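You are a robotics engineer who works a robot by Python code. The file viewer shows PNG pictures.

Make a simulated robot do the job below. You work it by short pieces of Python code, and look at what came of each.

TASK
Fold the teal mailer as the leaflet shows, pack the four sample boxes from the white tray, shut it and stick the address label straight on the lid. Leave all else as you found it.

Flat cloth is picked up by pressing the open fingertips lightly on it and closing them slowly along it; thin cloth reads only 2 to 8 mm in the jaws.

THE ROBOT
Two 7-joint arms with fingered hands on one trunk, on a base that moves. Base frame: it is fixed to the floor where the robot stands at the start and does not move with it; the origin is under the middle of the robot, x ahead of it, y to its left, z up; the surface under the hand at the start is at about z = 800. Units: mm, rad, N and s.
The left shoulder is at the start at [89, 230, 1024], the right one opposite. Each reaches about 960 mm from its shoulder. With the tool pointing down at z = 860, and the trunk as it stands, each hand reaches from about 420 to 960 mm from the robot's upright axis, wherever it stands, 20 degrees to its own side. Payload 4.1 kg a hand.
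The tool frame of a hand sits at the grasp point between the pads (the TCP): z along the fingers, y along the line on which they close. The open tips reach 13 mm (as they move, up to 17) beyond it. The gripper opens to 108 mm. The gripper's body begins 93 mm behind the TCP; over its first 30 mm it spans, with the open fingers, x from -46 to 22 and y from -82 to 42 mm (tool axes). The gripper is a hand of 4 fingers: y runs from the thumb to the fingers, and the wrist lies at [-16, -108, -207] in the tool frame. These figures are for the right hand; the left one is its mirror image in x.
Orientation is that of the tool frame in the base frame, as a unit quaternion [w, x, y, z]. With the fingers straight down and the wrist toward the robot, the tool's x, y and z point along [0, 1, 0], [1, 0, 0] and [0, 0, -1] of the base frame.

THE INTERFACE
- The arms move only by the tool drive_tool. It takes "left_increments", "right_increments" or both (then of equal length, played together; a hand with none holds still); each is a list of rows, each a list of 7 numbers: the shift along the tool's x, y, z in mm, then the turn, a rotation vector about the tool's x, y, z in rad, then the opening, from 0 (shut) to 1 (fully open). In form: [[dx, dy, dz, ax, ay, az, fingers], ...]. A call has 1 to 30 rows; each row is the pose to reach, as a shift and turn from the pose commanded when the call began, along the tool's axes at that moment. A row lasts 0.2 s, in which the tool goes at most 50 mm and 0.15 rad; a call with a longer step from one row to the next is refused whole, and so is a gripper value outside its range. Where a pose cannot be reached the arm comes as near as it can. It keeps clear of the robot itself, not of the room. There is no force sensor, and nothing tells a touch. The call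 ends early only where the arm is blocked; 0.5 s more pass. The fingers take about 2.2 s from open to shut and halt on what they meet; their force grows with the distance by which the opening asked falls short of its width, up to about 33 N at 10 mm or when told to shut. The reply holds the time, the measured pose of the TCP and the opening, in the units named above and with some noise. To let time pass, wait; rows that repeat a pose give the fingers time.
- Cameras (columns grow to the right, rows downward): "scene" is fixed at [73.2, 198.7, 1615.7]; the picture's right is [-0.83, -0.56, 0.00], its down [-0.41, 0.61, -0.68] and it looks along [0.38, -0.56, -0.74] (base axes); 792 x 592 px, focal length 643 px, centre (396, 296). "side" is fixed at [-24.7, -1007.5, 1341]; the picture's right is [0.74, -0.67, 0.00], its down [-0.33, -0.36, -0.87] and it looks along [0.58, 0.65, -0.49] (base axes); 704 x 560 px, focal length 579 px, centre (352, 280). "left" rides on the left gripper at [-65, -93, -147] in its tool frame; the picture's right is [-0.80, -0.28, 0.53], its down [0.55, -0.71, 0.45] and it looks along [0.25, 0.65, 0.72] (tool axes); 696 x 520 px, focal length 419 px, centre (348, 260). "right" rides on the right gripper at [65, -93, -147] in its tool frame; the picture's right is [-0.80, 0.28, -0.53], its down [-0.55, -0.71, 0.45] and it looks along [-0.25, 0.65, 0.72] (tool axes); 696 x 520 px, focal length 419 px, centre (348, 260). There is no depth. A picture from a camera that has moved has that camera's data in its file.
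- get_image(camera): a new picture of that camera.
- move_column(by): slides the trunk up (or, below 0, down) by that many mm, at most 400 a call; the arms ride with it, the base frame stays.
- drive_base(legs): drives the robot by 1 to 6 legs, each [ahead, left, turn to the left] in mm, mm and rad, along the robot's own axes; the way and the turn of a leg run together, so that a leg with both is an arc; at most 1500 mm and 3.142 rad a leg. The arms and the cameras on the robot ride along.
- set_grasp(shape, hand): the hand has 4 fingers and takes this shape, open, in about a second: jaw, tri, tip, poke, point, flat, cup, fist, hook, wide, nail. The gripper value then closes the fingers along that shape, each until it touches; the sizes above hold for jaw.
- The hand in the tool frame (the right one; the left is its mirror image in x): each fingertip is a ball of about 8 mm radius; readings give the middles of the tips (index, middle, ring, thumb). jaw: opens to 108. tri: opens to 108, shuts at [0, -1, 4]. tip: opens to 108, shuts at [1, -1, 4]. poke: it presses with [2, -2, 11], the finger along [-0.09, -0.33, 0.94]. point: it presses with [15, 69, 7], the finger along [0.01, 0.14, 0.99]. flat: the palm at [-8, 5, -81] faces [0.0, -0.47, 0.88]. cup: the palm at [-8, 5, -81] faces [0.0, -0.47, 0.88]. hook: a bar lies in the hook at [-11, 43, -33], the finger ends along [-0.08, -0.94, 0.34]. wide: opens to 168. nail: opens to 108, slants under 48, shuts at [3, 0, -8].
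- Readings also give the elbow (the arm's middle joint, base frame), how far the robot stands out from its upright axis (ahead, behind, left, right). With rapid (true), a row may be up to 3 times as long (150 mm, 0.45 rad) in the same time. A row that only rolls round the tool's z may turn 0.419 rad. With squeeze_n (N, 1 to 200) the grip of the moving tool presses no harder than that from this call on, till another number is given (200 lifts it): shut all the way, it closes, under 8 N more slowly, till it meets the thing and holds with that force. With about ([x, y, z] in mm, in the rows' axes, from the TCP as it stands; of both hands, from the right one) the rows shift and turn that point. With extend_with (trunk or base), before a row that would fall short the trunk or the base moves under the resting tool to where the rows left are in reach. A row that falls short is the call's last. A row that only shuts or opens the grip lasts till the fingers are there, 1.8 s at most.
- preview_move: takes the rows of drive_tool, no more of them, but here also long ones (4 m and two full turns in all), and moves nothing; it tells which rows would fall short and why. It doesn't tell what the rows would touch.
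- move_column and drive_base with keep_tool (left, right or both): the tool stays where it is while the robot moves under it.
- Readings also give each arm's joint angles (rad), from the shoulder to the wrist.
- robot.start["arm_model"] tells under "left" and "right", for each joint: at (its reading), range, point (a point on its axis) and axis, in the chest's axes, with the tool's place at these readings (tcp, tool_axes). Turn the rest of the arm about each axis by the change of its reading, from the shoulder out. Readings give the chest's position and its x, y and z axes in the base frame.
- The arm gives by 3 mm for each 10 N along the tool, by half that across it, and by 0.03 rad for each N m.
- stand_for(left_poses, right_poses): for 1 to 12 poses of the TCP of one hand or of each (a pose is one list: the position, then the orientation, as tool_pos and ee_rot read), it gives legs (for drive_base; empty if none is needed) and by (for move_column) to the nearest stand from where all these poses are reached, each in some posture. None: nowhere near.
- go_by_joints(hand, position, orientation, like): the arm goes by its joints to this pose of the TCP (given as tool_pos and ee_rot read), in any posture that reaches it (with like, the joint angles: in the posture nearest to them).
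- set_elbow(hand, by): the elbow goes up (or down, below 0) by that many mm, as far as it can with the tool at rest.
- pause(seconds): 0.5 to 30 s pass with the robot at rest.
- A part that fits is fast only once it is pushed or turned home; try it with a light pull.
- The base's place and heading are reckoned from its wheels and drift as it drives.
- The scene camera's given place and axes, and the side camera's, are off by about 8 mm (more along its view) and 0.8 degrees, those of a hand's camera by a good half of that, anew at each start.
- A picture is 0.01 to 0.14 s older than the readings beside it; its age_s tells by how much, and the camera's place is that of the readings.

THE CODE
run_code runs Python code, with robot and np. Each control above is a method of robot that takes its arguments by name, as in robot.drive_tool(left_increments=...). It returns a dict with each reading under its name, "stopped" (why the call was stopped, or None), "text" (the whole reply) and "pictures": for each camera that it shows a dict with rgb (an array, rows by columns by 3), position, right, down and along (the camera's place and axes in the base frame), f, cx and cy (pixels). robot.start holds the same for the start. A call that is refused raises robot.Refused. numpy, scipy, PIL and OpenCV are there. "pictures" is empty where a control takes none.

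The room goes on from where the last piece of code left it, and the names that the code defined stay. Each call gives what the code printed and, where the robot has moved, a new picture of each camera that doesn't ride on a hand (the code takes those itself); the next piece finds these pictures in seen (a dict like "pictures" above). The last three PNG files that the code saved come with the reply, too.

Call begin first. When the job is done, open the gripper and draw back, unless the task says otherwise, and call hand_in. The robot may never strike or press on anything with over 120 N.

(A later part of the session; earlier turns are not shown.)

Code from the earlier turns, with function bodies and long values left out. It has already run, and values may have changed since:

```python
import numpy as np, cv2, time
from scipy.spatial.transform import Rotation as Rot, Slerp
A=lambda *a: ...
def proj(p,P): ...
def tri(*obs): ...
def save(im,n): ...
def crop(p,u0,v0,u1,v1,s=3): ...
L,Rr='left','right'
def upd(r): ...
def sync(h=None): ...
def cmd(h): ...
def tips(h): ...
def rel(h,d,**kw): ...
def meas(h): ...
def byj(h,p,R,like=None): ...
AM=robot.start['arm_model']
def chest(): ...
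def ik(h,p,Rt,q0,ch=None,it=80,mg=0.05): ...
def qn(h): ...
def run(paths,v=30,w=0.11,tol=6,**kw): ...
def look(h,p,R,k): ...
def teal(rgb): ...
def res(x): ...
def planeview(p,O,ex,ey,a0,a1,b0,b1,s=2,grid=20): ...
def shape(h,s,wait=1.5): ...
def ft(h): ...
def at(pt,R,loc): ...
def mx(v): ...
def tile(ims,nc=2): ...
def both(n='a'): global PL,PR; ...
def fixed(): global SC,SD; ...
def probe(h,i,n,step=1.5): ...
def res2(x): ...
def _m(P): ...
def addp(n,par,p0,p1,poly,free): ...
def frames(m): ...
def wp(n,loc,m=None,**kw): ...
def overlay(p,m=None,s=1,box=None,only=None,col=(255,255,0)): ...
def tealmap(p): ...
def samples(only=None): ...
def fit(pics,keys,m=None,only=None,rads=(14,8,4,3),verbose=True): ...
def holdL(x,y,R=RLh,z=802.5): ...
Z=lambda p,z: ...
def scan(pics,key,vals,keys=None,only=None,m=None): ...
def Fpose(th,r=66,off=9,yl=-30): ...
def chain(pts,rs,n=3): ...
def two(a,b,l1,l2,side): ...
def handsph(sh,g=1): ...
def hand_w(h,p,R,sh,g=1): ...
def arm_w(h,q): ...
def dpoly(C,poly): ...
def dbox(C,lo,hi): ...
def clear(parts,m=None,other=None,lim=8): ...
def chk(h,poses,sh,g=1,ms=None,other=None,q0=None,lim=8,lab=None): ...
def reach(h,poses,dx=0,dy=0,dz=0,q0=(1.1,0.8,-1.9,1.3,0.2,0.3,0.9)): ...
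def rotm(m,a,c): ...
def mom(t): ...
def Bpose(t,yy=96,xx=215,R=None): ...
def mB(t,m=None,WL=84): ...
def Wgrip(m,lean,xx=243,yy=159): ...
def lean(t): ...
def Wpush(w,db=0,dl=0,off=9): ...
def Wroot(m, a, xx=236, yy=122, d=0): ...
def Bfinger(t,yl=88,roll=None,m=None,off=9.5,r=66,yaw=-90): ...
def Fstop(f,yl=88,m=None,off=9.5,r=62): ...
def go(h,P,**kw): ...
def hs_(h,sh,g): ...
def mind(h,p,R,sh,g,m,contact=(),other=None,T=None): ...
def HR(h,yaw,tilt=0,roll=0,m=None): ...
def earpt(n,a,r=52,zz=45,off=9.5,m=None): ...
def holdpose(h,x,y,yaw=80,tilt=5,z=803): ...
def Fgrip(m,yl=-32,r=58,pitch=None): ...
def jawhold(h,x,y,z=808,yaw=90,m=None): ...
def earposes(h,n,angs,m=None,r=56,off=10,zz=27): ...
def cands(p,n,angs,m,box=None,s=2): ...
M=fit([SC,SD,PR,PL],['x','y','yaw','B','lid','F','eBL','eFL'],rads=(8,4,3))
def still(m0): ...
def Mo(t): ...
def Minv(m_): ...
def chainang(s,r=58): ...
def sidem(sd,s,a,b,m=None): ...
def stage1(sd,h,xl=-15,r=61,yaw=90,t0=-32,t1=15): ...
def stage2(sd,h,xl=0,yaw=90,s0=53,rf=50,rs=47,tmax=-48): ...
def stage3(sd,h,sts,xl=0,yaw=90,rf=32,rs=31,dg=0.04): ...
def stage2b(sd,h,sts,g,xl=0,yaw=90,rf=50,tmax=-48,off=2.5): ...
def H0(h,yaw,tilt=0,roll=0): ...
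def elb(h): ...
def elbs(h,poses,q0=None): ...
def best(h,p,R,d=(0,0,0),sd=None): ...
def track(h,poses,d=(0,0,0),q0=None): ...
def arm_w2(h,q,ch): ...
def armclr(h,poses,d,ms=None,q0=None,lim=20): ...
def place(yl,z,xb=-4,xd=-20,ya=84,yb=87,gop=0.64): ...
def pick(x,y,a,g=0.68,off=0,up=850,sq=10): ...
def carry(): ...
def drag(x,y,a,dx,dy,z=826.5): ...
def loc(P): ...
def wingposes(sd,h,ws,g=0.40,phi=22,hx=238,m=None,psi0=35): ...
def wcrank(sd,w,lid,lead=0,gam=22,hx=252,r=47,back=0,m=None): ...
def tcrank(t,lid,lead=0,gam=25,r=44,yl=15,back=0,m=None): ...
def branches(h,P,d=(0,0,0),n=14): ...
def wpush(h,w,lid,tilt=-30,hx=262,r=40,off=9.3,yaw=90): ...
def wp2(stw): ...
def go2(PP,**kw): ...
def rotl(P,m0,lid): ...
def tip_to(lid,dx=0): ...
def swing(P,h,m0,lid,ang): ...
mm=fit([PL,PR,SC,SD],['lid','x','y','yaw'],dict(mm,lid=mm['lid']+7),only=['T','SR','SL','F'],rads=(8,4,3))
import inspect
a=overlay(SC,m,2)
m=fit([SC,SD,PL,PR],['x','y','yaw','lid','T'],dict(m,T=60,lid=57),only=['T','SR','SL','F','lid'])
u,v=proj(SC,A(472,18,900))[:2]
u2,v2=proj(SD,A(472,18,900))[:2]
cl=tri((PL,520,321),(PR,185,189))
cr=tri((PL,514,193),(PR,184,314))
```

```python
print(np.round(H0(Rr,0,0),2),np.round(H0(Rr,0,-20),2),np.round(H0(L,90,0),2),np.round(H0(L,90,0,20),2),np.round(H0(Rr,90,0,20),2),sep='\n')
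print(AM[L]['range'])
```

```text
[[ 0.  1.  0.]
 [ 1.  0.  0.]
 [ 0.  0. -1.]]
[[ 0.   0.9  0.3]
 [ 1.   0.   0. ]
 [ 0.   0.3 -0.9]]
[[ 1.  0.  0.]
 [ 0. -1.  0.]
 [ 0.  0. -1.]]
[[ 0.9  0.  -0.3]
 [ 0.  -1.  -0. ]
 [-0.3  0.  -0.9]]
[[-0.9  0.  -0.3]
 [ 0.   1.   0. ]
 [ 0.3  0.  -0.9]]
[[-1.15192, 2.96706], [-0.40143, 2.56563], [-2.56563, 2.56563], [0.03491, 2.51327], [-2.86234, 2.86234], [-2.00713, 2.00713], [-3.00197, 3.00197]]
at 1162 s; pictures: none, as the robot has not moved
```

```python
M.update(x=473,y=18.3,yaw=-1.2,lid=57.5,T=52,WL=89,WR=89)
def LW(l,m=None):
    m=m or M
    return A(m['x'],m['y'],m['z'])+Rot.from_euler('z',m['yaw'],degrees=True).as_matrix()@A(l)
def push(h,lid,T,r=50,g=0.65,pitch=12,yaw=0,yl=0,off=0,m=None):
    m2=dict(m or M,lid=lid,T=T);mxs=-1 if h==L else 1
    c=wp('T',(302.5+r,yl,-9.5-off),m2);R=HR(h,yaw,-pitch,0,m2)
    return (at(c,R,(-4*mxs,-(7.5+54*g),3)),R,g),m2
def fence(h,roll=20,yaw=90,z=58,gap=1,yl=0,g=1,tilt=0,m=None):
    m=m or M;mxs=-1 if h==L else 1
    R=HR(h,yaw,tilt,roll,m)
    idx=R@A(9*mxs,7.5+54*g,4);th=R@A(-7*mxs,-(7.5+54*g),2)
    ex=LW((1,0,0),m)-LW((0,0,0),m)
    c=LW((78+z*0.049+8+gap,yl,z),m)
    return (c-(idx+th)/2,R,g),(idx-th)@ex
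for h in (L,Rr):
    for yw in (82,90,98): print(h,yw,fence(h,yaw=yw)[1])
for h in (L,Rr):
  for yw in (0,20):
    P=[push(h,57.5,52,off=20,yaw=yw)[0],push(h,57.5,105,yaw=yw)[0],push(h,70,108,pitch=25,yaw=yw)[0]]
    for dx in (-100,-200,-280):
        print(h,yw,dx,branches(h,P,(dx,0,0))[:2])
```

```text
left 82 1.5521466157426735
left 90 -15.719122219225842
left 98 -32.684436220433696
right 82 1.5521466157424264
right 90 -15.719122219226085
right 98 -32.68443622043392
left 0 -100 [(np.float64(0.35), [1.7, 0.6, -2.0, 2.2, 0.5, -1.3, 2.2], [1.5, 0.5, -2.1, 2.0, 0.1, -1.5, 2.4]), (np.float64(0.29), [1.0, 0.5, -1.2, 2.1, 0.2, -1.7, 1.5], [0.9, 0.5, -1.4, 1.9, -0.2, -1.5, 1.7])]
left 0 -200 [(np.float64(0.66), [1.3, 0.6, -1.5, 1.8, 0.5, -1.4, 1.7], [1.1, 0.5, -1.6, 1.6, 0.0, -1.3, 1.9]), (np.float64(0.6), [1.2, 0.6, -1.4, 1.8, 0.4, -1.4, 1.6], [1.1, 0.5, -1.5, 1.6, -0.0, -1.3, 1.8])]
left 0 -280 [(np.float64(0.75), [1.2, 0.5, -1.2, 1.5, 0.4, -1.3, 1.4], [1.0, 0.4, -1.3, 1.3, -0.0, -1.1, 1.6]), (np.float64(0.75), [1.2, 0.5, -1.2, 1.5, 0.4, -1.3, 1.4], [1.0, 0.4, -1.3, 1.3, -0.0, -1.1, 1.6])]
left 20 -100 [(np.float64(0.41), [0.6, 0.2, -0.7, 2.1, 0.1, -1.6, 0.7], [0.4, 0.3, -0.8, 1.9, -0.2, -1.1, 0.7]), (np.float64(0.39), [0.8, 0.5, -1.0, 2.1, 0.2, -1.5, 1.1], [0.6, 0.5, -1.1, 1.9, -0.2, -1.1, 1.1])]
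left 20 -200 [(np.float64(0.7), [0.9, 0.4, -0.9, 1.8, 0.3, -1.3, 0.9], [0.7, 0.4, -0.9, 1.6, -0.1, -0.9, 1.0]), (np.float64(0.69), [0.9, 0.5, -1.0, 1.8, 0.4, -1.3, 1.0], [0.7, 0.5, -1.1, 1.6, -0.1, -0.9, 1.1])]
left 20 -280 [(np.float64(0.91), [1.4, 0.6, -1.6, 1.6, 0.6, -0.8, 1.4], [1.1, 0.5, -1.5, 1.3, -0.0, -0.6, 1.6]), (np.float64(0.85), [1.2, 0.5, -1.2, 1.5, 0.5, -1.0, 1.1], [0.9, 0.5, -1.2, 1.3, 0.0, -0.7, 1.2])]
right 0 -100 [(np.float64(0.28), [0.5, -0.1, -0.7, 1.9, -0.4, -1.7, 0.7], [0.4, 0.0, -0.8, 1.8, -0.6, -1.3, 0.9]), (np.float64(0.26), [0.5, -0.1, -0.6, 1.9, -0.4, -1.7, 0.6], [0.3, -0.0, -0.7, 1.8, -0.6, -1.2, 0.9])]
right 0 -200 [(np.float64(0.7), [1.5, 0.6, -1.7, 1.8, 0.6, -1.3, 1.9], [1.3, 0.5, -1.9, 1.6, 0.1, -1.3, 2.1]), (np.float64(0.7), [1.5, 0.6, -1.8, 1.8, 0.6, -1.3, 1.9], [1.3, 0.5, -1.9, 1.6, 0.2, -1.3, 2.1])]
right 0 -280 [(np.float64(0.64), [1.0, 0.3, -1.0, 1.4, 0.3, -1.4, 1.2], [0.9, 0.3, -1.1, 1.2, -0.1, -1.1, 1.4]), (np.float64(0.48), [0.9, 0.1, -0.7, 1.4, 0.0, -1.4, 0.9], [0.8, 0.1, -0.8, 1.2, -0.3, -1.0, 1.2])]
right 20 -100 [(np.float64(0.43), [0.8, 0.4, -1.0, 2.1, 0.2, -1.5, 1.0], [0.6, 0.4, -1.1, 1.9, -0.2, -1.1, 1.1]), (np.float64(0.43), [0.7, 0.3, -0.9, 2.1, 0.1, -1.6, 0.9], [0.5, 0.3, -1.0, 1.9, -0.2, -1.1, 1.0])]
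right 20 -200 [(np.float64(0.72), [1.0, 0.5, -1.1, 1.8, 0.4, -1.2, 1.1], [0.8, 0.4, -1.2, 1.6, -0.1, -0.9, 1.3]), (np.float64(0.66), [0.9, 0.4, -0.9, 1.8, 0.3, -1.3, 0.9], [0.7, 0.3, -0.9, 1.6, -0.1, -0.9, 1.0])]
right 20 -280 [(np.float64(0.83), [1.2, 0.5, -1.3, 1.5, 0.5, -1.0, 1.2], [1.0, 0.4, -1.3, 1.3, 0.0, -0.7, 1.4]), (np.float64(0.75), [1.1, 0.4, -1.1, 1.5, 0.5, -1.1, 1.0], [0.9, 0.3, -1.1, 1.3, 0.0, -0.7, 1.1])]
at 1162 s; pictures: none, as the robot has not moved
```

```python
pl,Rl_=cmd(L)[:2]; pr,Rr_=cmd(Rr)[:2]
go2({L:[(pl+A(0,15,30),Rl_,None),(pl+A(20,40,110),Rl_,None)],Rr:[(pr+A(0,-15,30),Rr_,None),(pr+A(20,-40,110),Rr_,None)]},v=25)
r=robot.drive_base(legs=[[-180,0,0]]); upd(r); sync(); print(r['stopped'],chest()[0],np.round(chest()[1],3))
Pp=[push(Rr,57.5,52,off=60)[0],push(Rr,57.5,52,off=20)[0],push(Rr,57.5,105)[0],push(Rr,70,108,pitch=25)[0]]
p0,R0=cmd(Rr)[:2]
from scipy.spatial.transform import Slerp
def interp(a,b,n):
    s=Slerp([0,1],Rot.from_matrix([a[1],b[1]]))
    return [(a[0]+(b[0]-a[0])*t,s(t).as_matrix(),b[2] if len(b)>2 else None) for t in np.linspace(0,1,n+1)[1:]]
print(track(Rr,interp((p0,R0),Pp[0],8)+Pp[1:]))
for roll in (10,20,30):
  for tilt in (0,-20):
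    Pf=fence(L,roll=roll,yaw=83,tilt=tilt); print(roll,tilt,round(Pf[1],1),np.round(Pf[0][0]),track(L,interp(cmd(L)[:2],Pf[0],8)))
    print(chk(L,[Pf[0]],'jaw',1))
```

```text
None [-255.3   13.4 1260.5] [[ 1.  0.  0.]
 [-0.  1.  0.]
 [-0.  0.  1.]]
(['0.83', '0.68', '0.43', '0.26', '0.16', '0.05', '0.07', '0.05', '0.05', '0.05', '0.05'], array([ 1.8,  0.2, -2.5,  1.7,  0.4, -1.1,  2.8]))
10 0 -1.0 [564.  17. 861.] (['1.11', '1.09', '1.03', '0.80', '0.46', 'X17', 'X50', 'X84'], array([ 1.3,  0.2, -2.5,  0.1,  0.3,  1.3,  1.6]))
0 ik83 mg0.05 t/B:-5 t/lid:-5 i/B:1 i/lid:1
[ 1.4  0.3 -2.5  0.4  0.4  1.1  1.6]
10 -20 -1.9 [564.  18. 861.] (['1.11', '1.09', '1.02', '0.80', '0.45', 'X19', 'X55', 'X137'], array([ 1.4,  0.2, -2.5,  0.4,  0.9,  1.2,  1.2]))
0 ik111 mg0.05 t/lid:-6 t/B:-6 i/lid:-0 i/B:-0
[ 1.4  0.3 -2.5  0.4  0.9  1.2  1.2]
20 0 -0.6 [565.  17. 861.] (['1.11', '1.05', '0.96', '0.66', 'X2', 'X39', 'X75', 'X110'], array([ 1.5,  0.3, -2.5,  0.5,  0.4,  1.1,  1.6]))
0 ik115 mg0.05 t/B:-2 t/lid:-2 i/B:1 i/lid:5
[ 1.4  0.3 -2.5  0.4  0.4  1.2  1.7]
20 -20 -1.7 [565.  17. 860.] (['1.12', '1.04', '0.94', '0.65', 'X4', 'X47', 'X82', 'X118'], array([ 1.3,  0.2, -2.5,  0.2,  0.7,  1.4,  1.4]))
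0 ik117 mg0.05 t/B:-1 i/lid:0 i/B:0 t/lid:1
[ 1.4  0.3 -2.5  0.4  0.7  1.3  1.4]
30 0 0.2 [565.  17. 860.] (['1.10', '1.00', '0.88', '0.49', 'X24', 'X65', 'X106', 'X148'], array([ 1.3,  0.2, -2.5,  0.1,  0.4,  1.5,  1.8]))
0 ik147 mg0.05 t/B:1 t/lid:1 i/B:2 i/lid:6
[ 1.4  0.3 -2.5  0.4  0.4  1.3  1.7]
30 -20 -0.9 [565.  17. 860.] (['1.09', '0.99', '0.85', '0.44', 'X29', 'X70', 'X110', 'X151'], array([ 1.4,  0.3, -2.5,  0.5,  0.7,  1.4,  1.5]))
0 ik151 mg0.05 i/lid:1 i/B:1 t/B:1
[ 1.4  0.3 -2.5  0.4  0.7  1.4  1.5]
at 1165 s; pictures: scene, side
```

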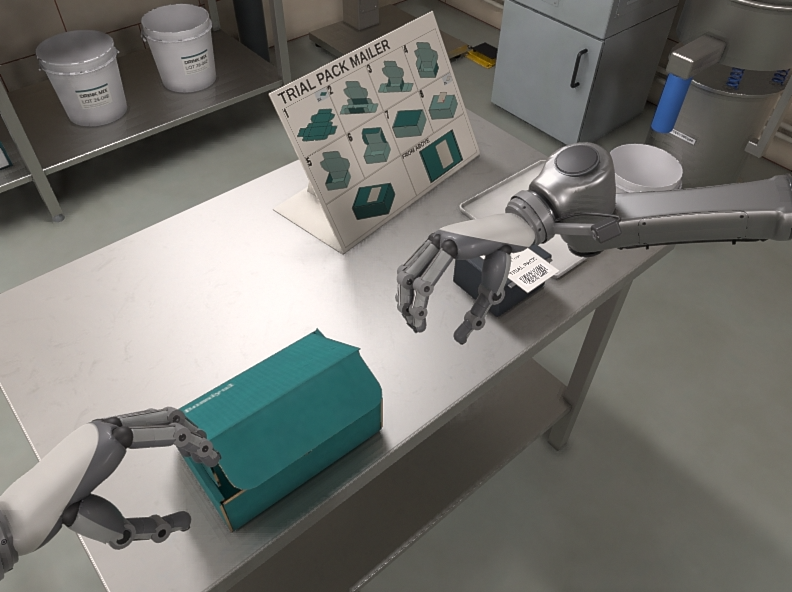

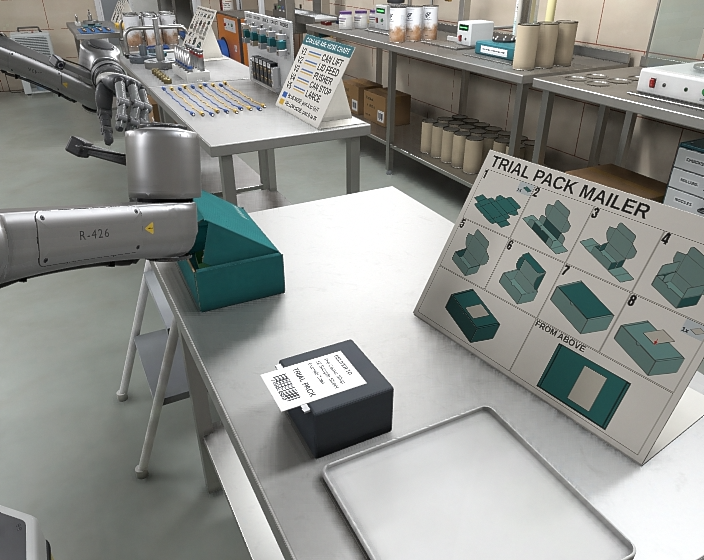

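```python
def track2(h,poses,d,th,q0=None):
    cp,cR=chest();ch=(cp+A(d),Rot.from_euler('z',th,degrees=True).as_matrix()@cR);rg=A(AM[h]['range']);q=qn(h) if q0 is None else A(q0);o=[]
    for w in poses:
        q,e=ik(h,w[0],w[1],q,ch);o.append('X%.0f'%e if e>1 else '%.2f'%np.minimum(q-rg[:,0],rg[:,1]-q).min())
    return o,np.round(q,1)
Pf=fence(L,roll=25,yaw=83)[0]
for d,th in [((100,0,0),-25),((120,0,-60),-25),((120,-60,-60),-25),((120,60,-60),-25),((150,0,-60),-30),((150,60,-100),-35),((100,0,-100),-20),((100,0,-100),0)]:
    print(d,th,track2(L,[Pf],d,th,[0.8,1,-1.3,1.5,-0.2,0.7,1.7]),track2(Rr,Pp,d,th,[1.2,0.5,-1.3,1.7,0.4,-1.3,1.4]))
print(np.round(qn(L),2),np.round(qn(Rr),2))
```

```text
(100, 0, 0) -25 (['0.78'], array([ 1.1,  0.9, -1.7,  0.8, -0.4,  1.1,  1.8])) (['0.40', '0.48', '0.44', '0.45'], array([ 1.1,  0. , -1.6,  1.6, -0.1, -1.3,  1.7]))
(120, 0, -60) -25 (['0.88'], array([ 1.2,  1.1, -1.7,  1.1, -0.4,  1. ,  1.9])) (['0.29', '0.36', '0.48', '0.48'], array([ 1.2,  0.1, -1.6,  1.8,  0. , -1.5,  1.7]))
(120, -60, -60) -25 (['0.90'], array([ 1.1,  1.2, -1.7,  1.1, -0.4,  1.1,  1.9])) (['0.27', '0.35', '0.33', '0.34'], array([ 1.3, -0.1, -1.6,  1.7,  0.1, -1.5,  1.7]))
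(120, 60, -60) -25 (['0.85'], array([ 1.2,  1. , -1.7,  1. , -0.4,  1. ,  2. ])) (['0.33', '0.40', '0.55', '0.58'], array([ 1.1,  0.2, -1.6,  1.9, -0. , -1.4,  1.6]))
(150, 0, -60) -30 (['0.94'], array([ 1.1,  1.3, -1.6,  1.3, -0.4,  0.9,  2. ])) (['0.27', '0.34', '0.41', '0.42'], array([ 1.2,  0. , -1.6,  1.8,  0. , -1.5,  1.7]))
(150, 60, -100) -35 (['0.92'], array([ 1.1,  1.3, -1.6,  1.4, -0.5,  0.9,  2.1])) (['0.33', '0.40', '0.48', '0.49'], array([ 1.3,  0.1, -1.5,  1.9,  0.1, -1.4,  1.6]))
(100, 0, -100) -20 (['0.83'], array([ 1.3,  0.9, -1.7,  0.9, -0.4,  1.2,  2. ])) (['0.25', '0.32', '0.46', '0.47'], array([ 1.2,  0.2, -1.5,  1.8,  0.1, -1.5,  1.7]))
(100, 0, -100) 0 (['X21'], array([ 1.5,  0.3, -2.5,  0.4,  0.4,  1.4,  1.7])) (['0.05', '0.13', '0.27', '0.26'], array([ 1.1,  0.5, -1.5,  2.1,  0.1, -1.7,  1.8]))
[ 1.   1.2 -1.3  1.6 -0.2  0.8  1.9] [ 0.9  1.1 -1.2  1.6 -0.3  0.7  2. ]
at 1165 s; pictures: none, as the robot has not moved
```

```python
r=robot.drive_base(legs=[[100,40,0],[0,0,-0.436]]); upd(r); sync(); print(r['stopped'],chest()[0],np.round(chest()[1],3))
for h in (L,Rr): print(h,np.round(meas(h)[0]),np.round(elb(h)))
fixed()
m=fit([SC,SD],['x','y','yaw','lid','T','F','B'],dict(M),only=['T','SR','SL','F','lid','B'])
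print({k:round(m[k],1) for k in ['x','y','yaw','lid','T','F','B']})
u,v=proj(SC,A(472,18,900))[:2]; u2,v2=proj(SD,A(472,18,900))[:2]
def ov(m,n='b'):
    u,v=proj(SC,A(m['x'],m['y'],870))[:2]; u2,v2=proj(SD,A(m['x'],m['y'],870))[:2]
    save(tile([overlay(SC,m,3,(int(u-135),int(v-125),int(u+135),int(v+125))),overlay(SD,m,5,(int(u2-81),int(v2-75),int(u2+81),int(v2+75)))]),n)
ov(m)
Pf=fence(L,roll=25,yaw=83)[0]
Pfu=(Pf[0]+A(25,0,120),Pf[1],1)
print(track(L,interp(cmd(L)[:2],Pfu,6)+[Pf]))
print(track(Rr,interp(cmd(Rr)[:2],Pp[0],8)+Pp[1:]))
```

```text
None [-153.4   50.5 1259. ] [[ 0.9  0.4  0. ]
 [-0.4  0.9 -0. ]
 [-0.  -0.   1. ]]
left [ 450.  -58. 1058.] [ 365.  404. 1219.]
right [ 314. -333. 1058.] [-113. -568. 1196.]
{'x': 474.5, 'y': 18.8, 'yaw': -1.7, 'lid': 47.3, 'T': 58.2, 'F': 86.7, 'B': 95.5} n [52, 44] med 0.43
{'x': 474.5, 'y': 18.8, 'yaw': -1.7, 'lid': 47.3, 'T': 58.2, 'F': 86.7, 'B': 95.5}
(['1.06', '1.04', '0.99', '0.93', '0.86', '0.79', '0.76'], array([ 1.1,  0.9, -1.6,  0.8, -0.4,  1.1,  1.9]))
(['0.78', '0.67', '0.43', '0.30', '0.26', '0.22', '0.22', '0.24', '0.23', '0.17', '0.11'], array([ 2. , -0.2, -2.4,  1.7,  0.3, -1.1,  2.9]))
at 1168 s; pictures: scene, side, b.png
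```

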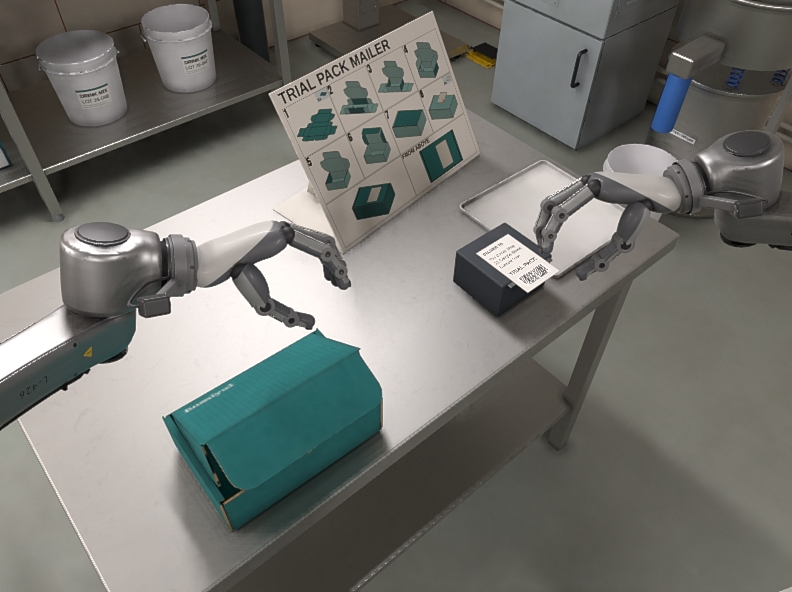

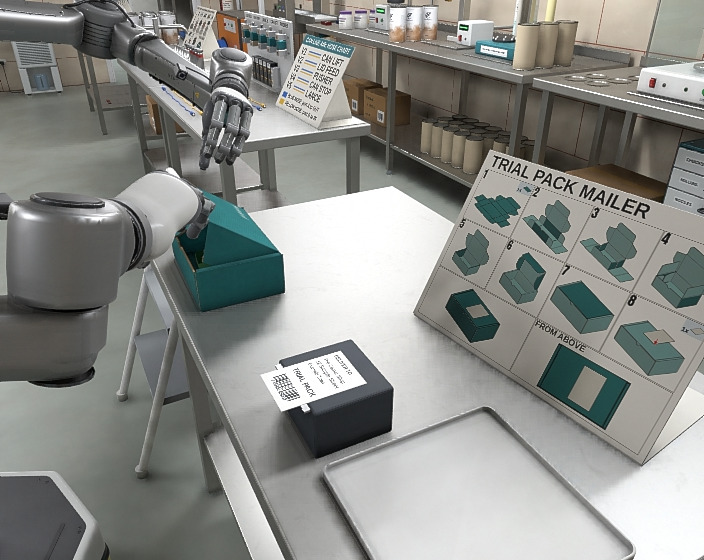

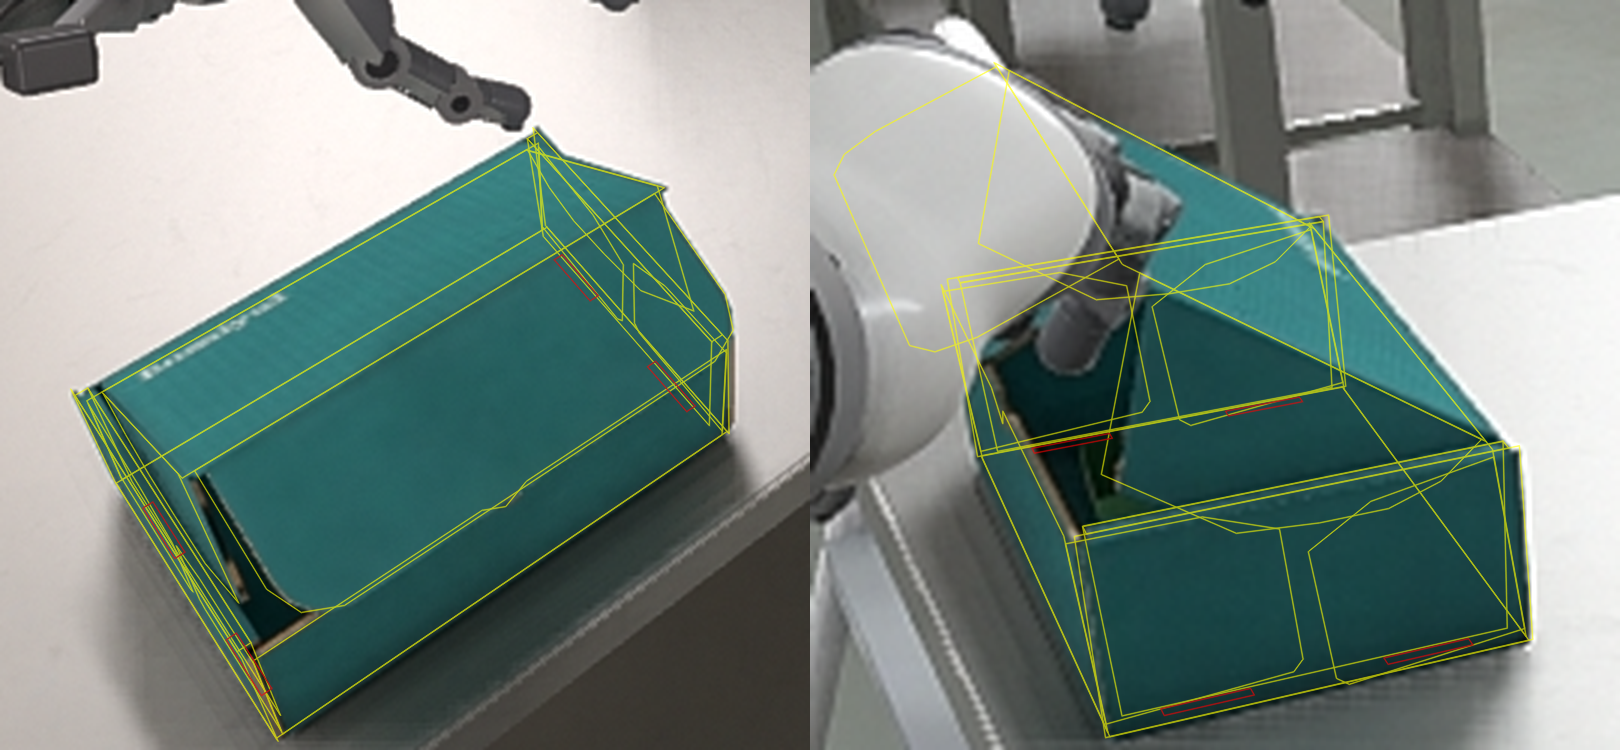

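```python
M.update(x=474.3,y=18.6,yaw=-1.5,B=91.5,lid=53.3,T=56,F=88)
def fence(h,roll=20,yaw=90,z=58,gap=1,yl=0,g=1,tilt=0,m=None):
    m=m or M;mxs=-1 if h==L else 1
    R=HR(h,yaw,tilt,roll,m)
    idx=R@A(9*mxs,7.5+54*g,4);th=R@A(-7*mxs,-(7.5+54*g),2)
    ex=LW((1,0,0),m)-LW((0,0,0),m)
    c=LW((78+8+gap,yl,z),m)
    return (c-(idx+th)/2,R,g),(idx-th)@ex
Pf=fence(L,roll=28,yaw=83,z=60,gap=2)[0]; print(np.round(Pf[0]))
Pfu=(Pf[0]+A(25,0,110),Pf[1],1)
print(chk(L,interp(cmd(L)[:2],Pfu,4)+[(Pf[0]+A(15,0,0),Pf[1],1),Pf],'jaw',1))
go(L,[Pfu],v=30)
P0=push(Rr,53.3,56,off=60)[0]; print(np.round(P0[0]))
Pm=(P0[0]+A(0,-60,50),P0[1],0.65)
byj(Rr,Pm[0],Pm[1],like=[1.1,0.2,-1.5,1.6,0,-1.3,1.6])
print(np.round(qn(Rr),2),np.round(meas(Rr)[0]),np.round(elb(Rr)))
both('a')
```

```text
[565.  17. 862.]
0 ik0 mg1.06 
1 ik0 mg0.97 
2 ik0 mg0.85 
3 ik0 mg0.72 
4 ik0 mg0.53 
5 ik0 mg0.68 t/B:3 t/lid:4 i/B:4
[ 1.1  0.8 -1.7  0.7 -0.4  1.2  1.9]
[ 398.   25. 1023.]
[ 1.2  0.3 -1.2  2.1  0.4 -1.7  1.4] [ 397.  -35. 1072.] [ 148. -355. 1150.]
at 1174 s; pictures: scene, side, a.png
```

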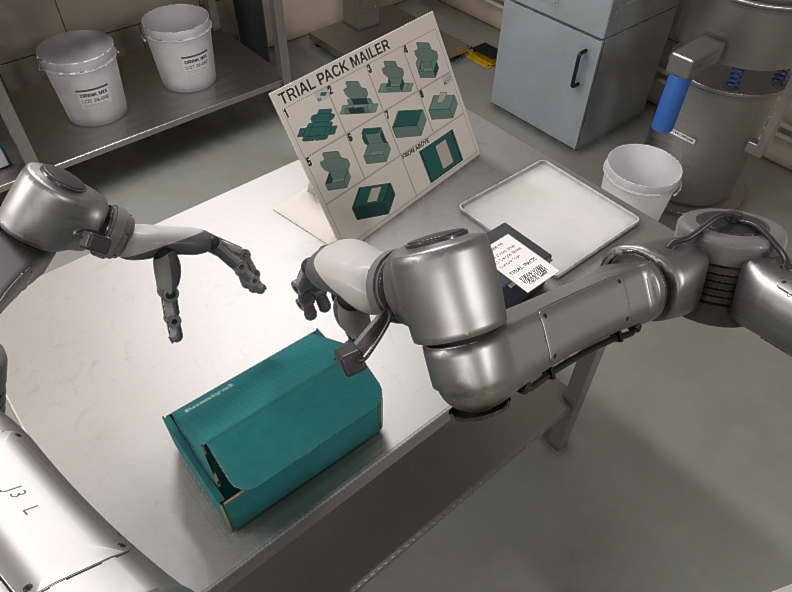

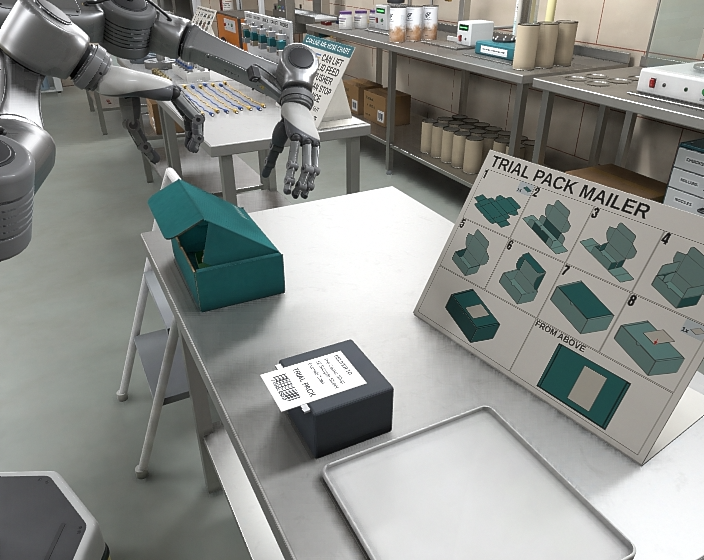

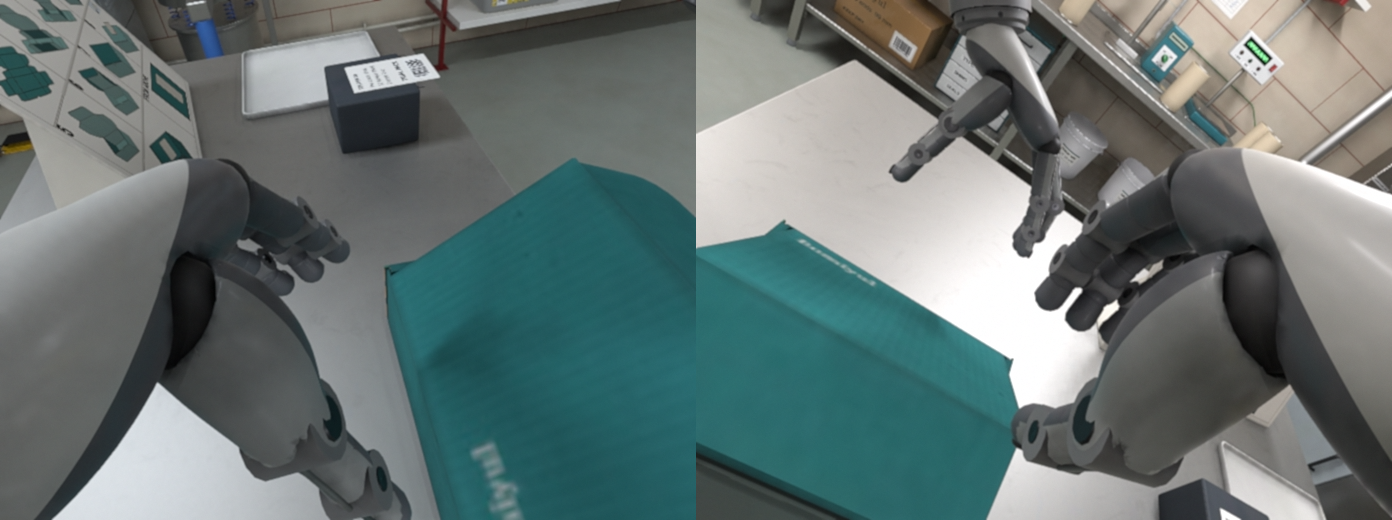

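```python
fixed()
m=fit([SC,SD,PL,PR],['x','y','yaw','lid','T','F','B'],dict(M),only=['T','SR','SL','F','lid','B'])
print({k:round(m[k],1) for k in ['x','y','yaw','lid','T','F','B']})
print(np.round(wp('lid',(155,0,0),m),1),np.round(wp('T',(302.5,0,0),m),1),np.round(wp('T',(374.5,0,0),m),1),np.round(wp('F',(-155,0,0),m),1))
ov(m)
go(L,[(Pf[0]+A(18,0,40),Pf[1],1),(Pf[0]+A(12,0,0),Pf[1],1)],v=20)
go(L,[(Pf[0]+A(2,0,0),Pf[1],1)],v=4)
print(np.round(tips(L),1))
both('a')
```

```text
{'x': 472.2, 'y': 18.9, 'yaw': -1.8, 'lid': 52.7, 'T': 59.1, 'F': 88.5, 'B': 91.6} n [48, 88, 24, 6] med 0.51
{'x': 472.2, 'y': 18.9, 'yaw': -1.8, 'lid': 52.7, 'T': 59.1, 'F': 88.5, 'B': 91.6}
[546.5  16.6 878.5] [426.9  20.3 964.7] [360.8  22.3 936.2] [393.6  21.3 878.5]
[[561.8 -45.6 864.5]
 [578.1 -44.  855.2]
 [595.1 -42.5 849.5]
 [565.5  78.9 858.6]]
at 1178 s; pictures: scene, side, b.png, a.png
```

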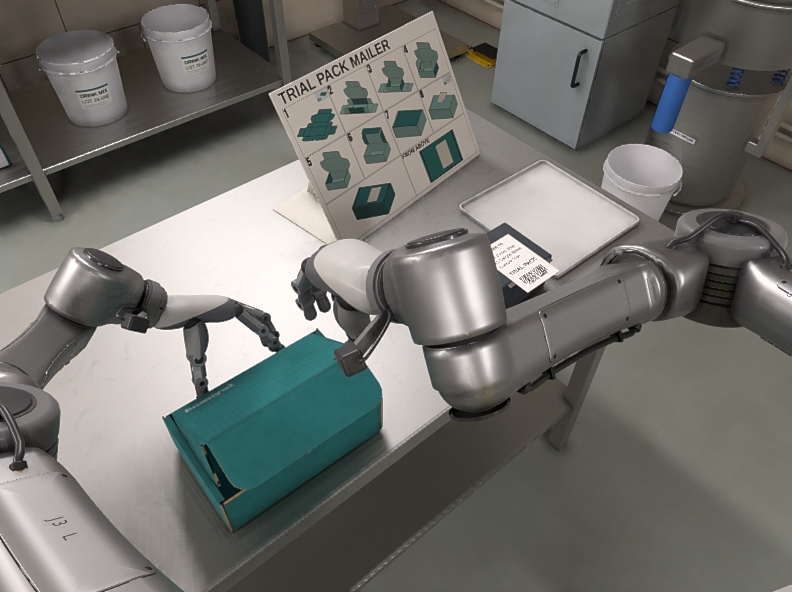

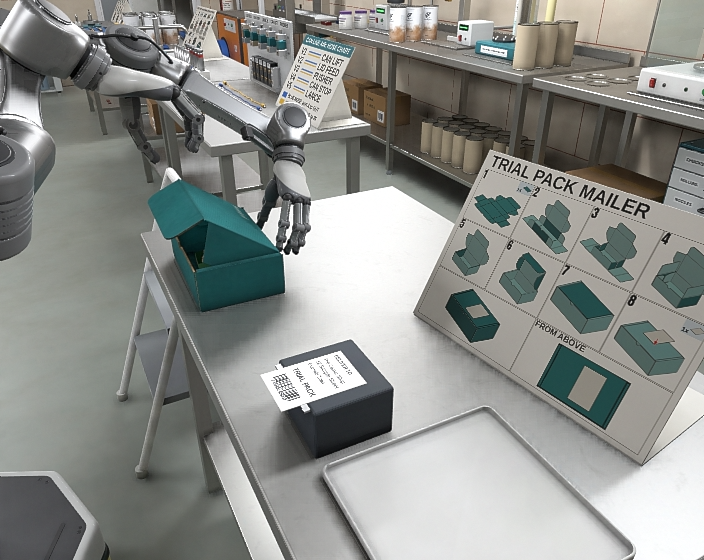

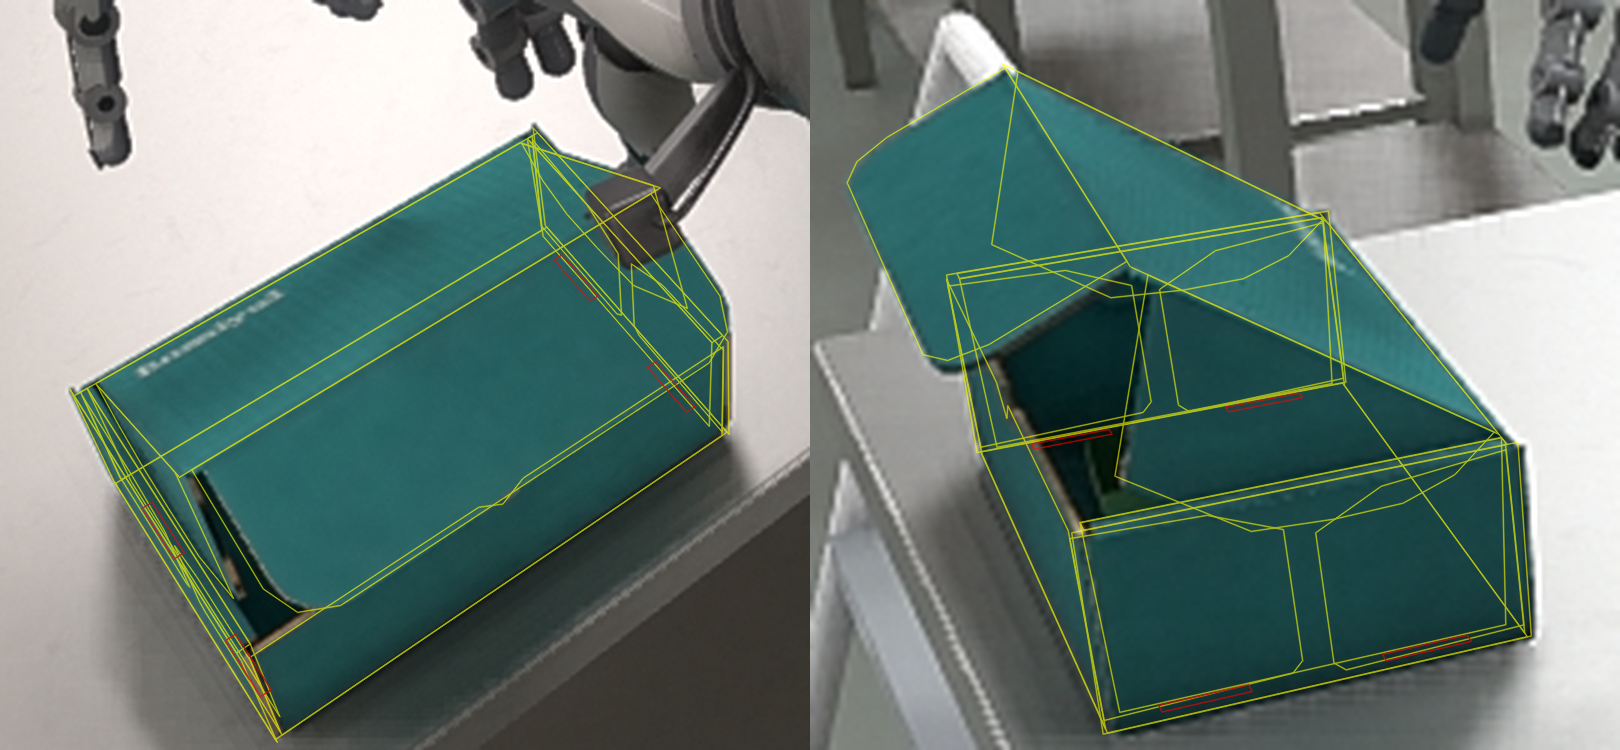

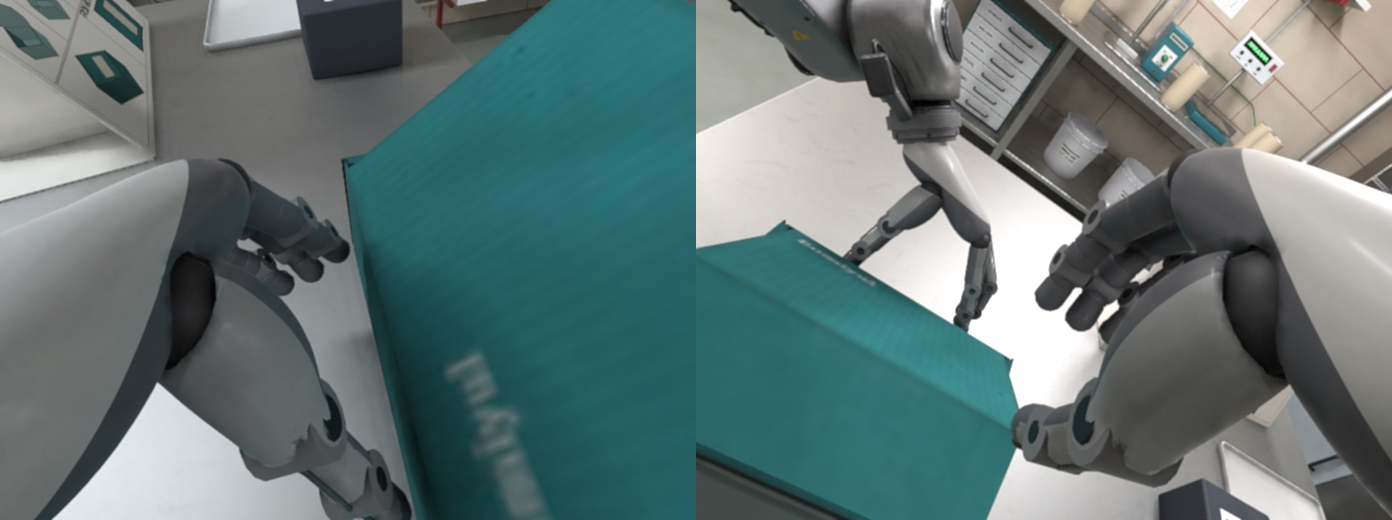

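```python
M.update(x=473.3,y=18.8,yaw=-1.7,B=91,lid=53.5,T=58,F=88.5)
rel(L,(-4,0,0),v=3)
LD=53.5
seq=[push(Rr,LD,58,off=25,r=52),push(Rr,LD,58,off=5,r=52)]+[push(Rr,LD,t,r=52) for t in (58,66,74,82,90,98,106)]
print(chk(Rr,[s[0] for s in seq],'jaw',0.65,[s[1] for s in seq]))
print(armclr(Rr,[s[0] for s in seq],(0,0,0),[s[1] for s in seq]))
go(Rr,[(cmd(Rr)[0],cmd(Rr)[1],0.65),push(Rr,LD,58,off=60,r=52)[0],seq[0][0]],v=25)
print(np.round(tips(Rr),1),np.round(wp('T',(302.5+52,0,-9.5-25)),1))
```

```text
0 ik0 mg0.44 
1 ik0 mg0.49 t/T:5
2 ik0 mg0.50 t/T:0
3 ik0 mg0.52 t/T:0
4 ik0 mg0.53 t/T:0 i/lid:6 m/lid:6
5 ik0 mg0.53 t/T:0 i/lid:3 m/lid:3 r/lid:6
6 ik0 mg0.52 t/T:0 i/lid:1 m/lid:1 r/lid:4
7 ik0 mg0.52 t/T:0 i/lid:0 m/lid:0 r/lid:3
8 ik0 mg0.51 t/T:0 i/lid:1 m/lid:1 r/lid:3
[ 1.1  0.1 -1.4  1.7  0.2 -1.4  1.5]
(['0.44 ', '0.49 ', '0.50 ', '0.52 ', '0.53 ', '0.53 ', '0.52 ', '0.52 ', '0.51 '], array([ 1.1,  0.1, -1.4,  1.7,  0.2, -1.4,  1.5]))
[[452.8  32.2 991.9]
 [452.7  13.1 992.5]
 [451.1  -4.5 995.7]
 [367.8  19.4 975.3]] [367.2  22.  976.2]
at 1181 s; pictures: scene, side
```

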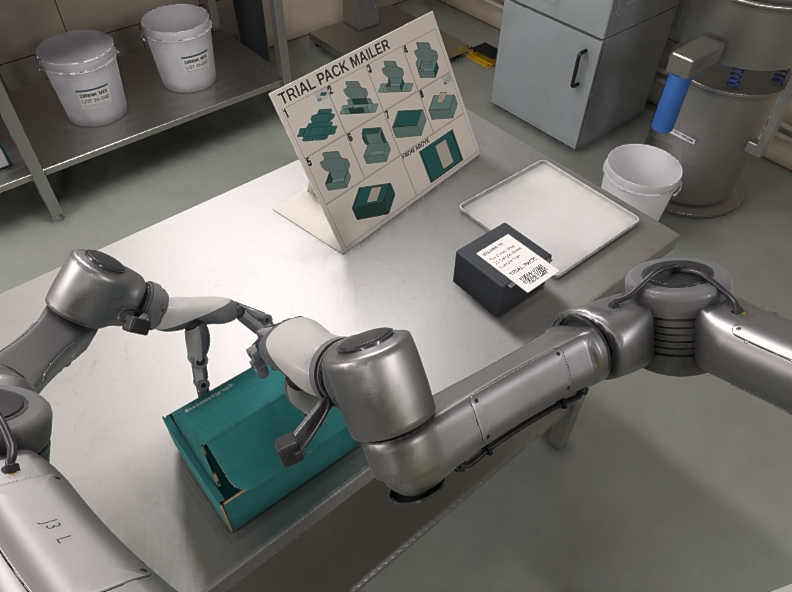

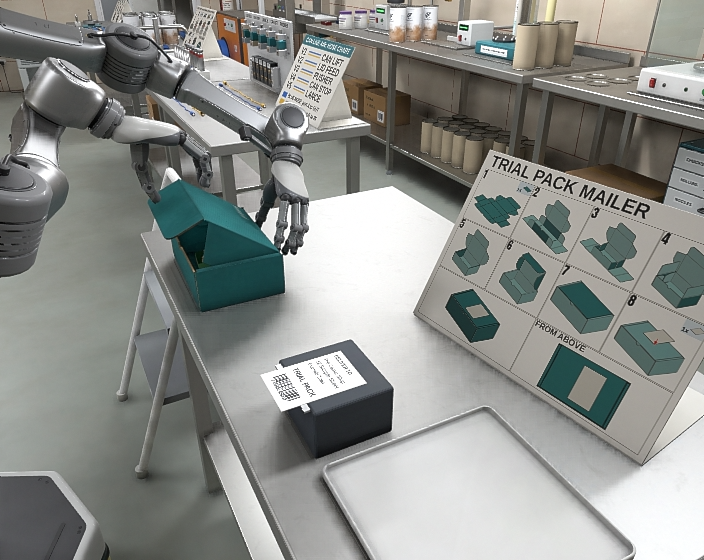

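```python
def PT(t,ld=53.5,off=0,pitch=18): return push(Rr,ld,t,r=55-(t-58)*0.14,off=off,pitch=pitch)
go(Rr,[PT(58,off=6)[0]],v=12)
go(Rr,[PT(t)[0] for t in (58,64,70,77,84)],v=4)
def chkfit(m0,keys=('x','y','yaw','lid','T'),only=('T','SR','SL','F','lid','B')):
    fixed(); both('a')
    m=fit([SC,SD,PL,PR],list(keys),dict(m0),only=list(only),verbose=False)
    print({k:round(m[k],1) for k in ['x','y','yaw','lid','T','F','B']})
    print('edge',np.round(wp('T',(374.5,0,0),m),1),'Ftop',np.round(wp('F',(-155,0,0),m),1))
    u2,v2=proj(SD,A(m['x'],m['y'],890))[:2]
    b=(int(u2-81),int(v2-75),int(u2+81),int(v2+75))
    save(tile([crop(SD,*b,5),overlay(SD,m,5,b)]),'b')
    return m
m=chkfit(dict(M,T=84))
print(np.round(tips(Rr),1),meas(Rr)[0]-cmd(Rr)[0]);print(np.round(tips(L),1))
```

```text
{'x': 473.7, 'y': 18.6, 'yaw': -1.3, 'lid': 55.3, 'T': 81.2, 'F': 88.5, 'B': 91}
edge [377.5  20.8 907.3] Ftop [395.2  20.4 878.5]
[[469.   32.1 956.3]
 [468.9  13.  956.9]
 [466.9  -4.6 960. ]
 [385.7  20.1 931.9]] [-0.6  0.1 -0.6]
[[556.7 -44.8 864.2]
 [572.9 -43.2 854.8]
 [590.  -41.7 849.2]
 [559.8  77.9 858. ]]
at 1184 s; pictures: scene, side, a.png, b.png
```

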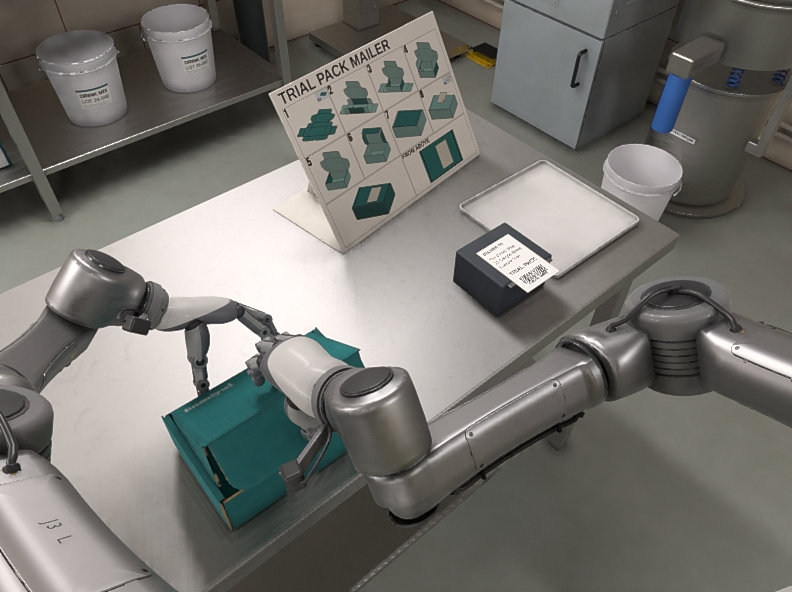

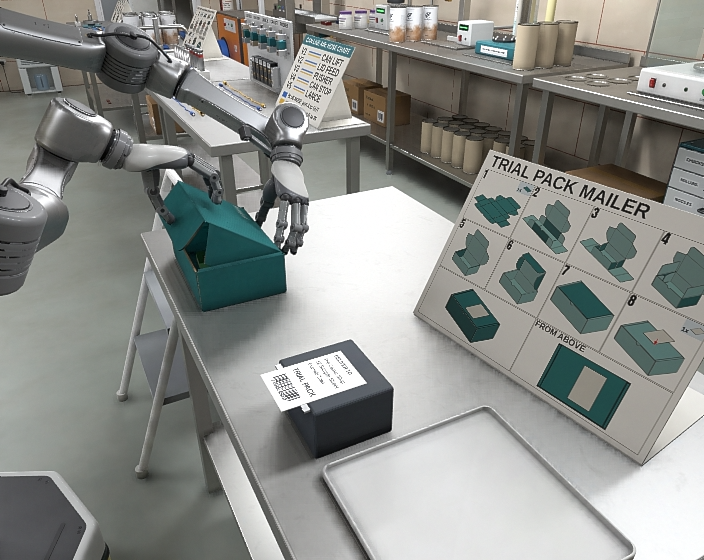

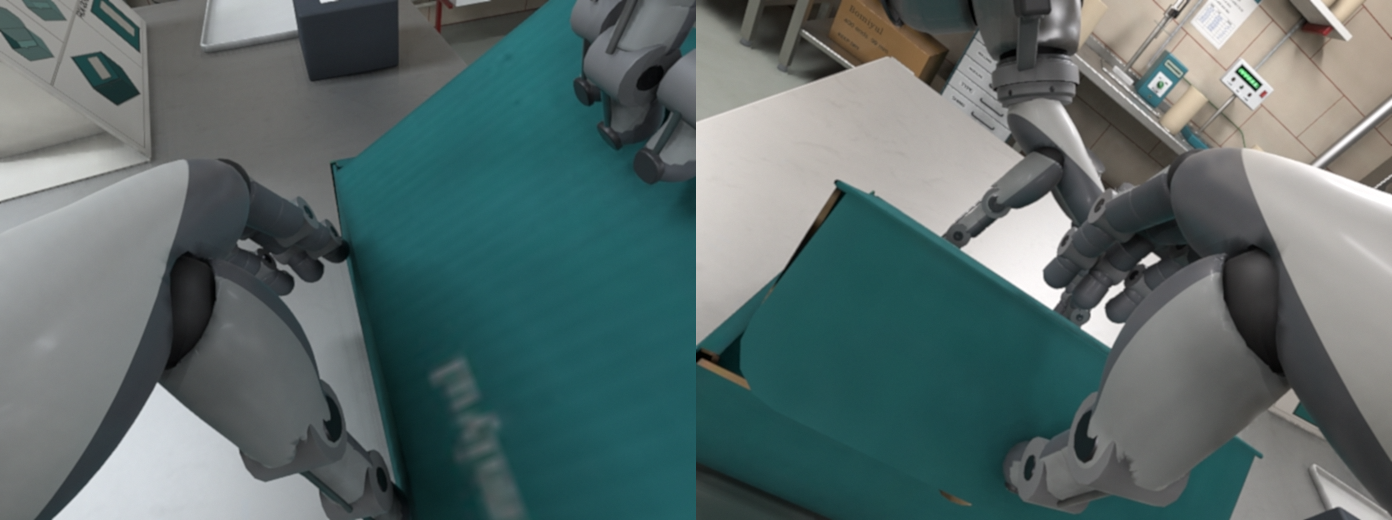

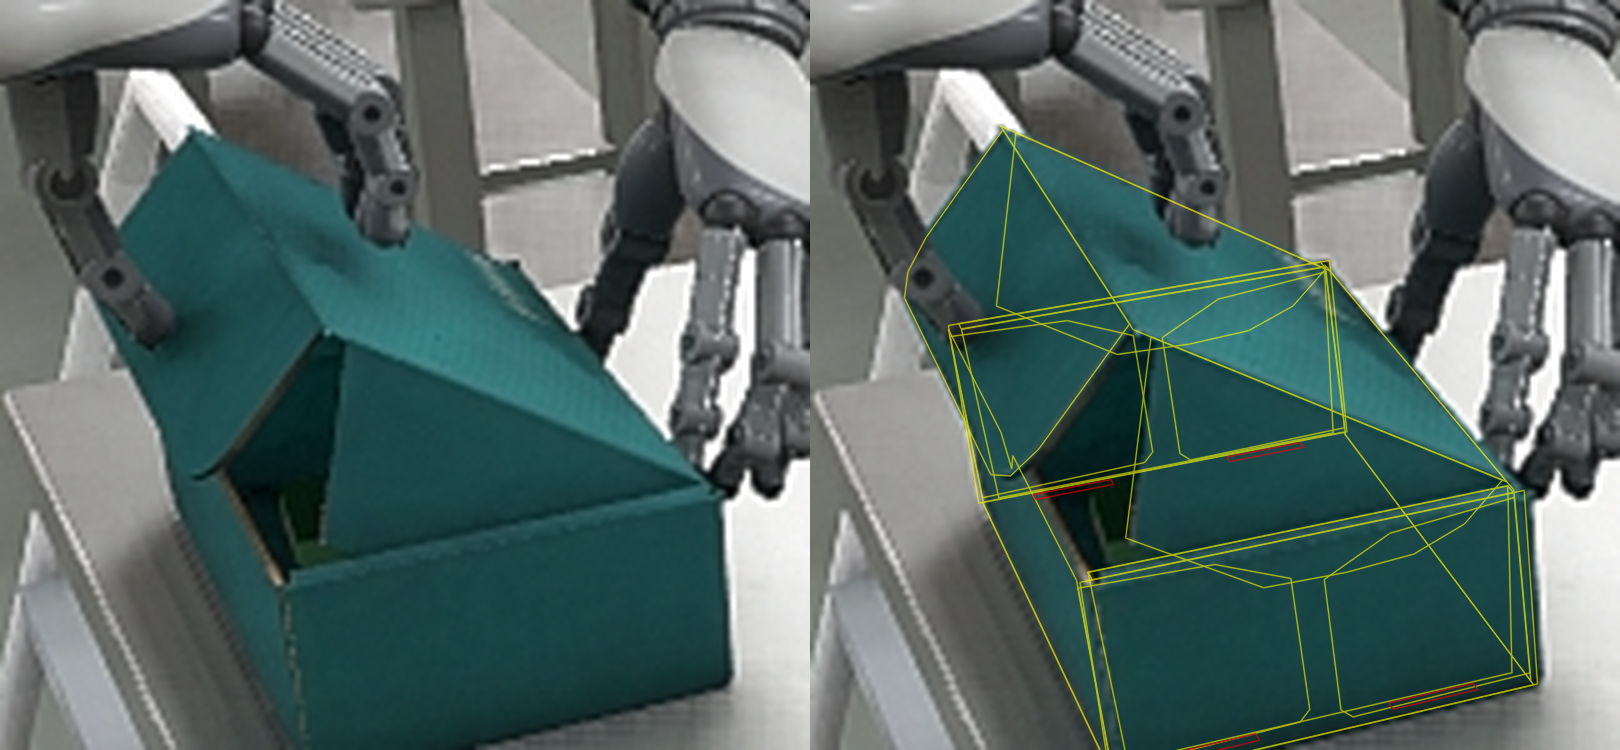

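```python
M.update(x=474)
go(Rr,[PT(t)[0] for t in (90,96,102,109)],v=3)
m=chkfit(dict(M,T=105,lid=55.5))
print(np.round(tips(Rr),1),meas(Rr)[0]-cmd(Rr)[0]);print(np.round(tips(L),1))
```

```text
{'x': 474.5, 'y': 20.5, 'yaw': -1.1, 'lid': 59.1, 'T': 102.8, 'F': 88.5, 'B': 91}
edge [400.5  21.9 883.1] Ftop [395.9  22.  878.5]
[[487.9  31.7 945.4]
 [487.8  12.6 945.9]
 [485.8  -5.  948.9]
 [404.6  19.9 919.6]] [-0.9  0.2 -0.5]
[[559.7 -39.3 862.7]
 [576.1 -44.1 855.4]
 [593.2 -42.6 849.7]
 [563.2  74.6 858.1]]
at 1187 s; pictures: scene, side, a.png, b.png
```

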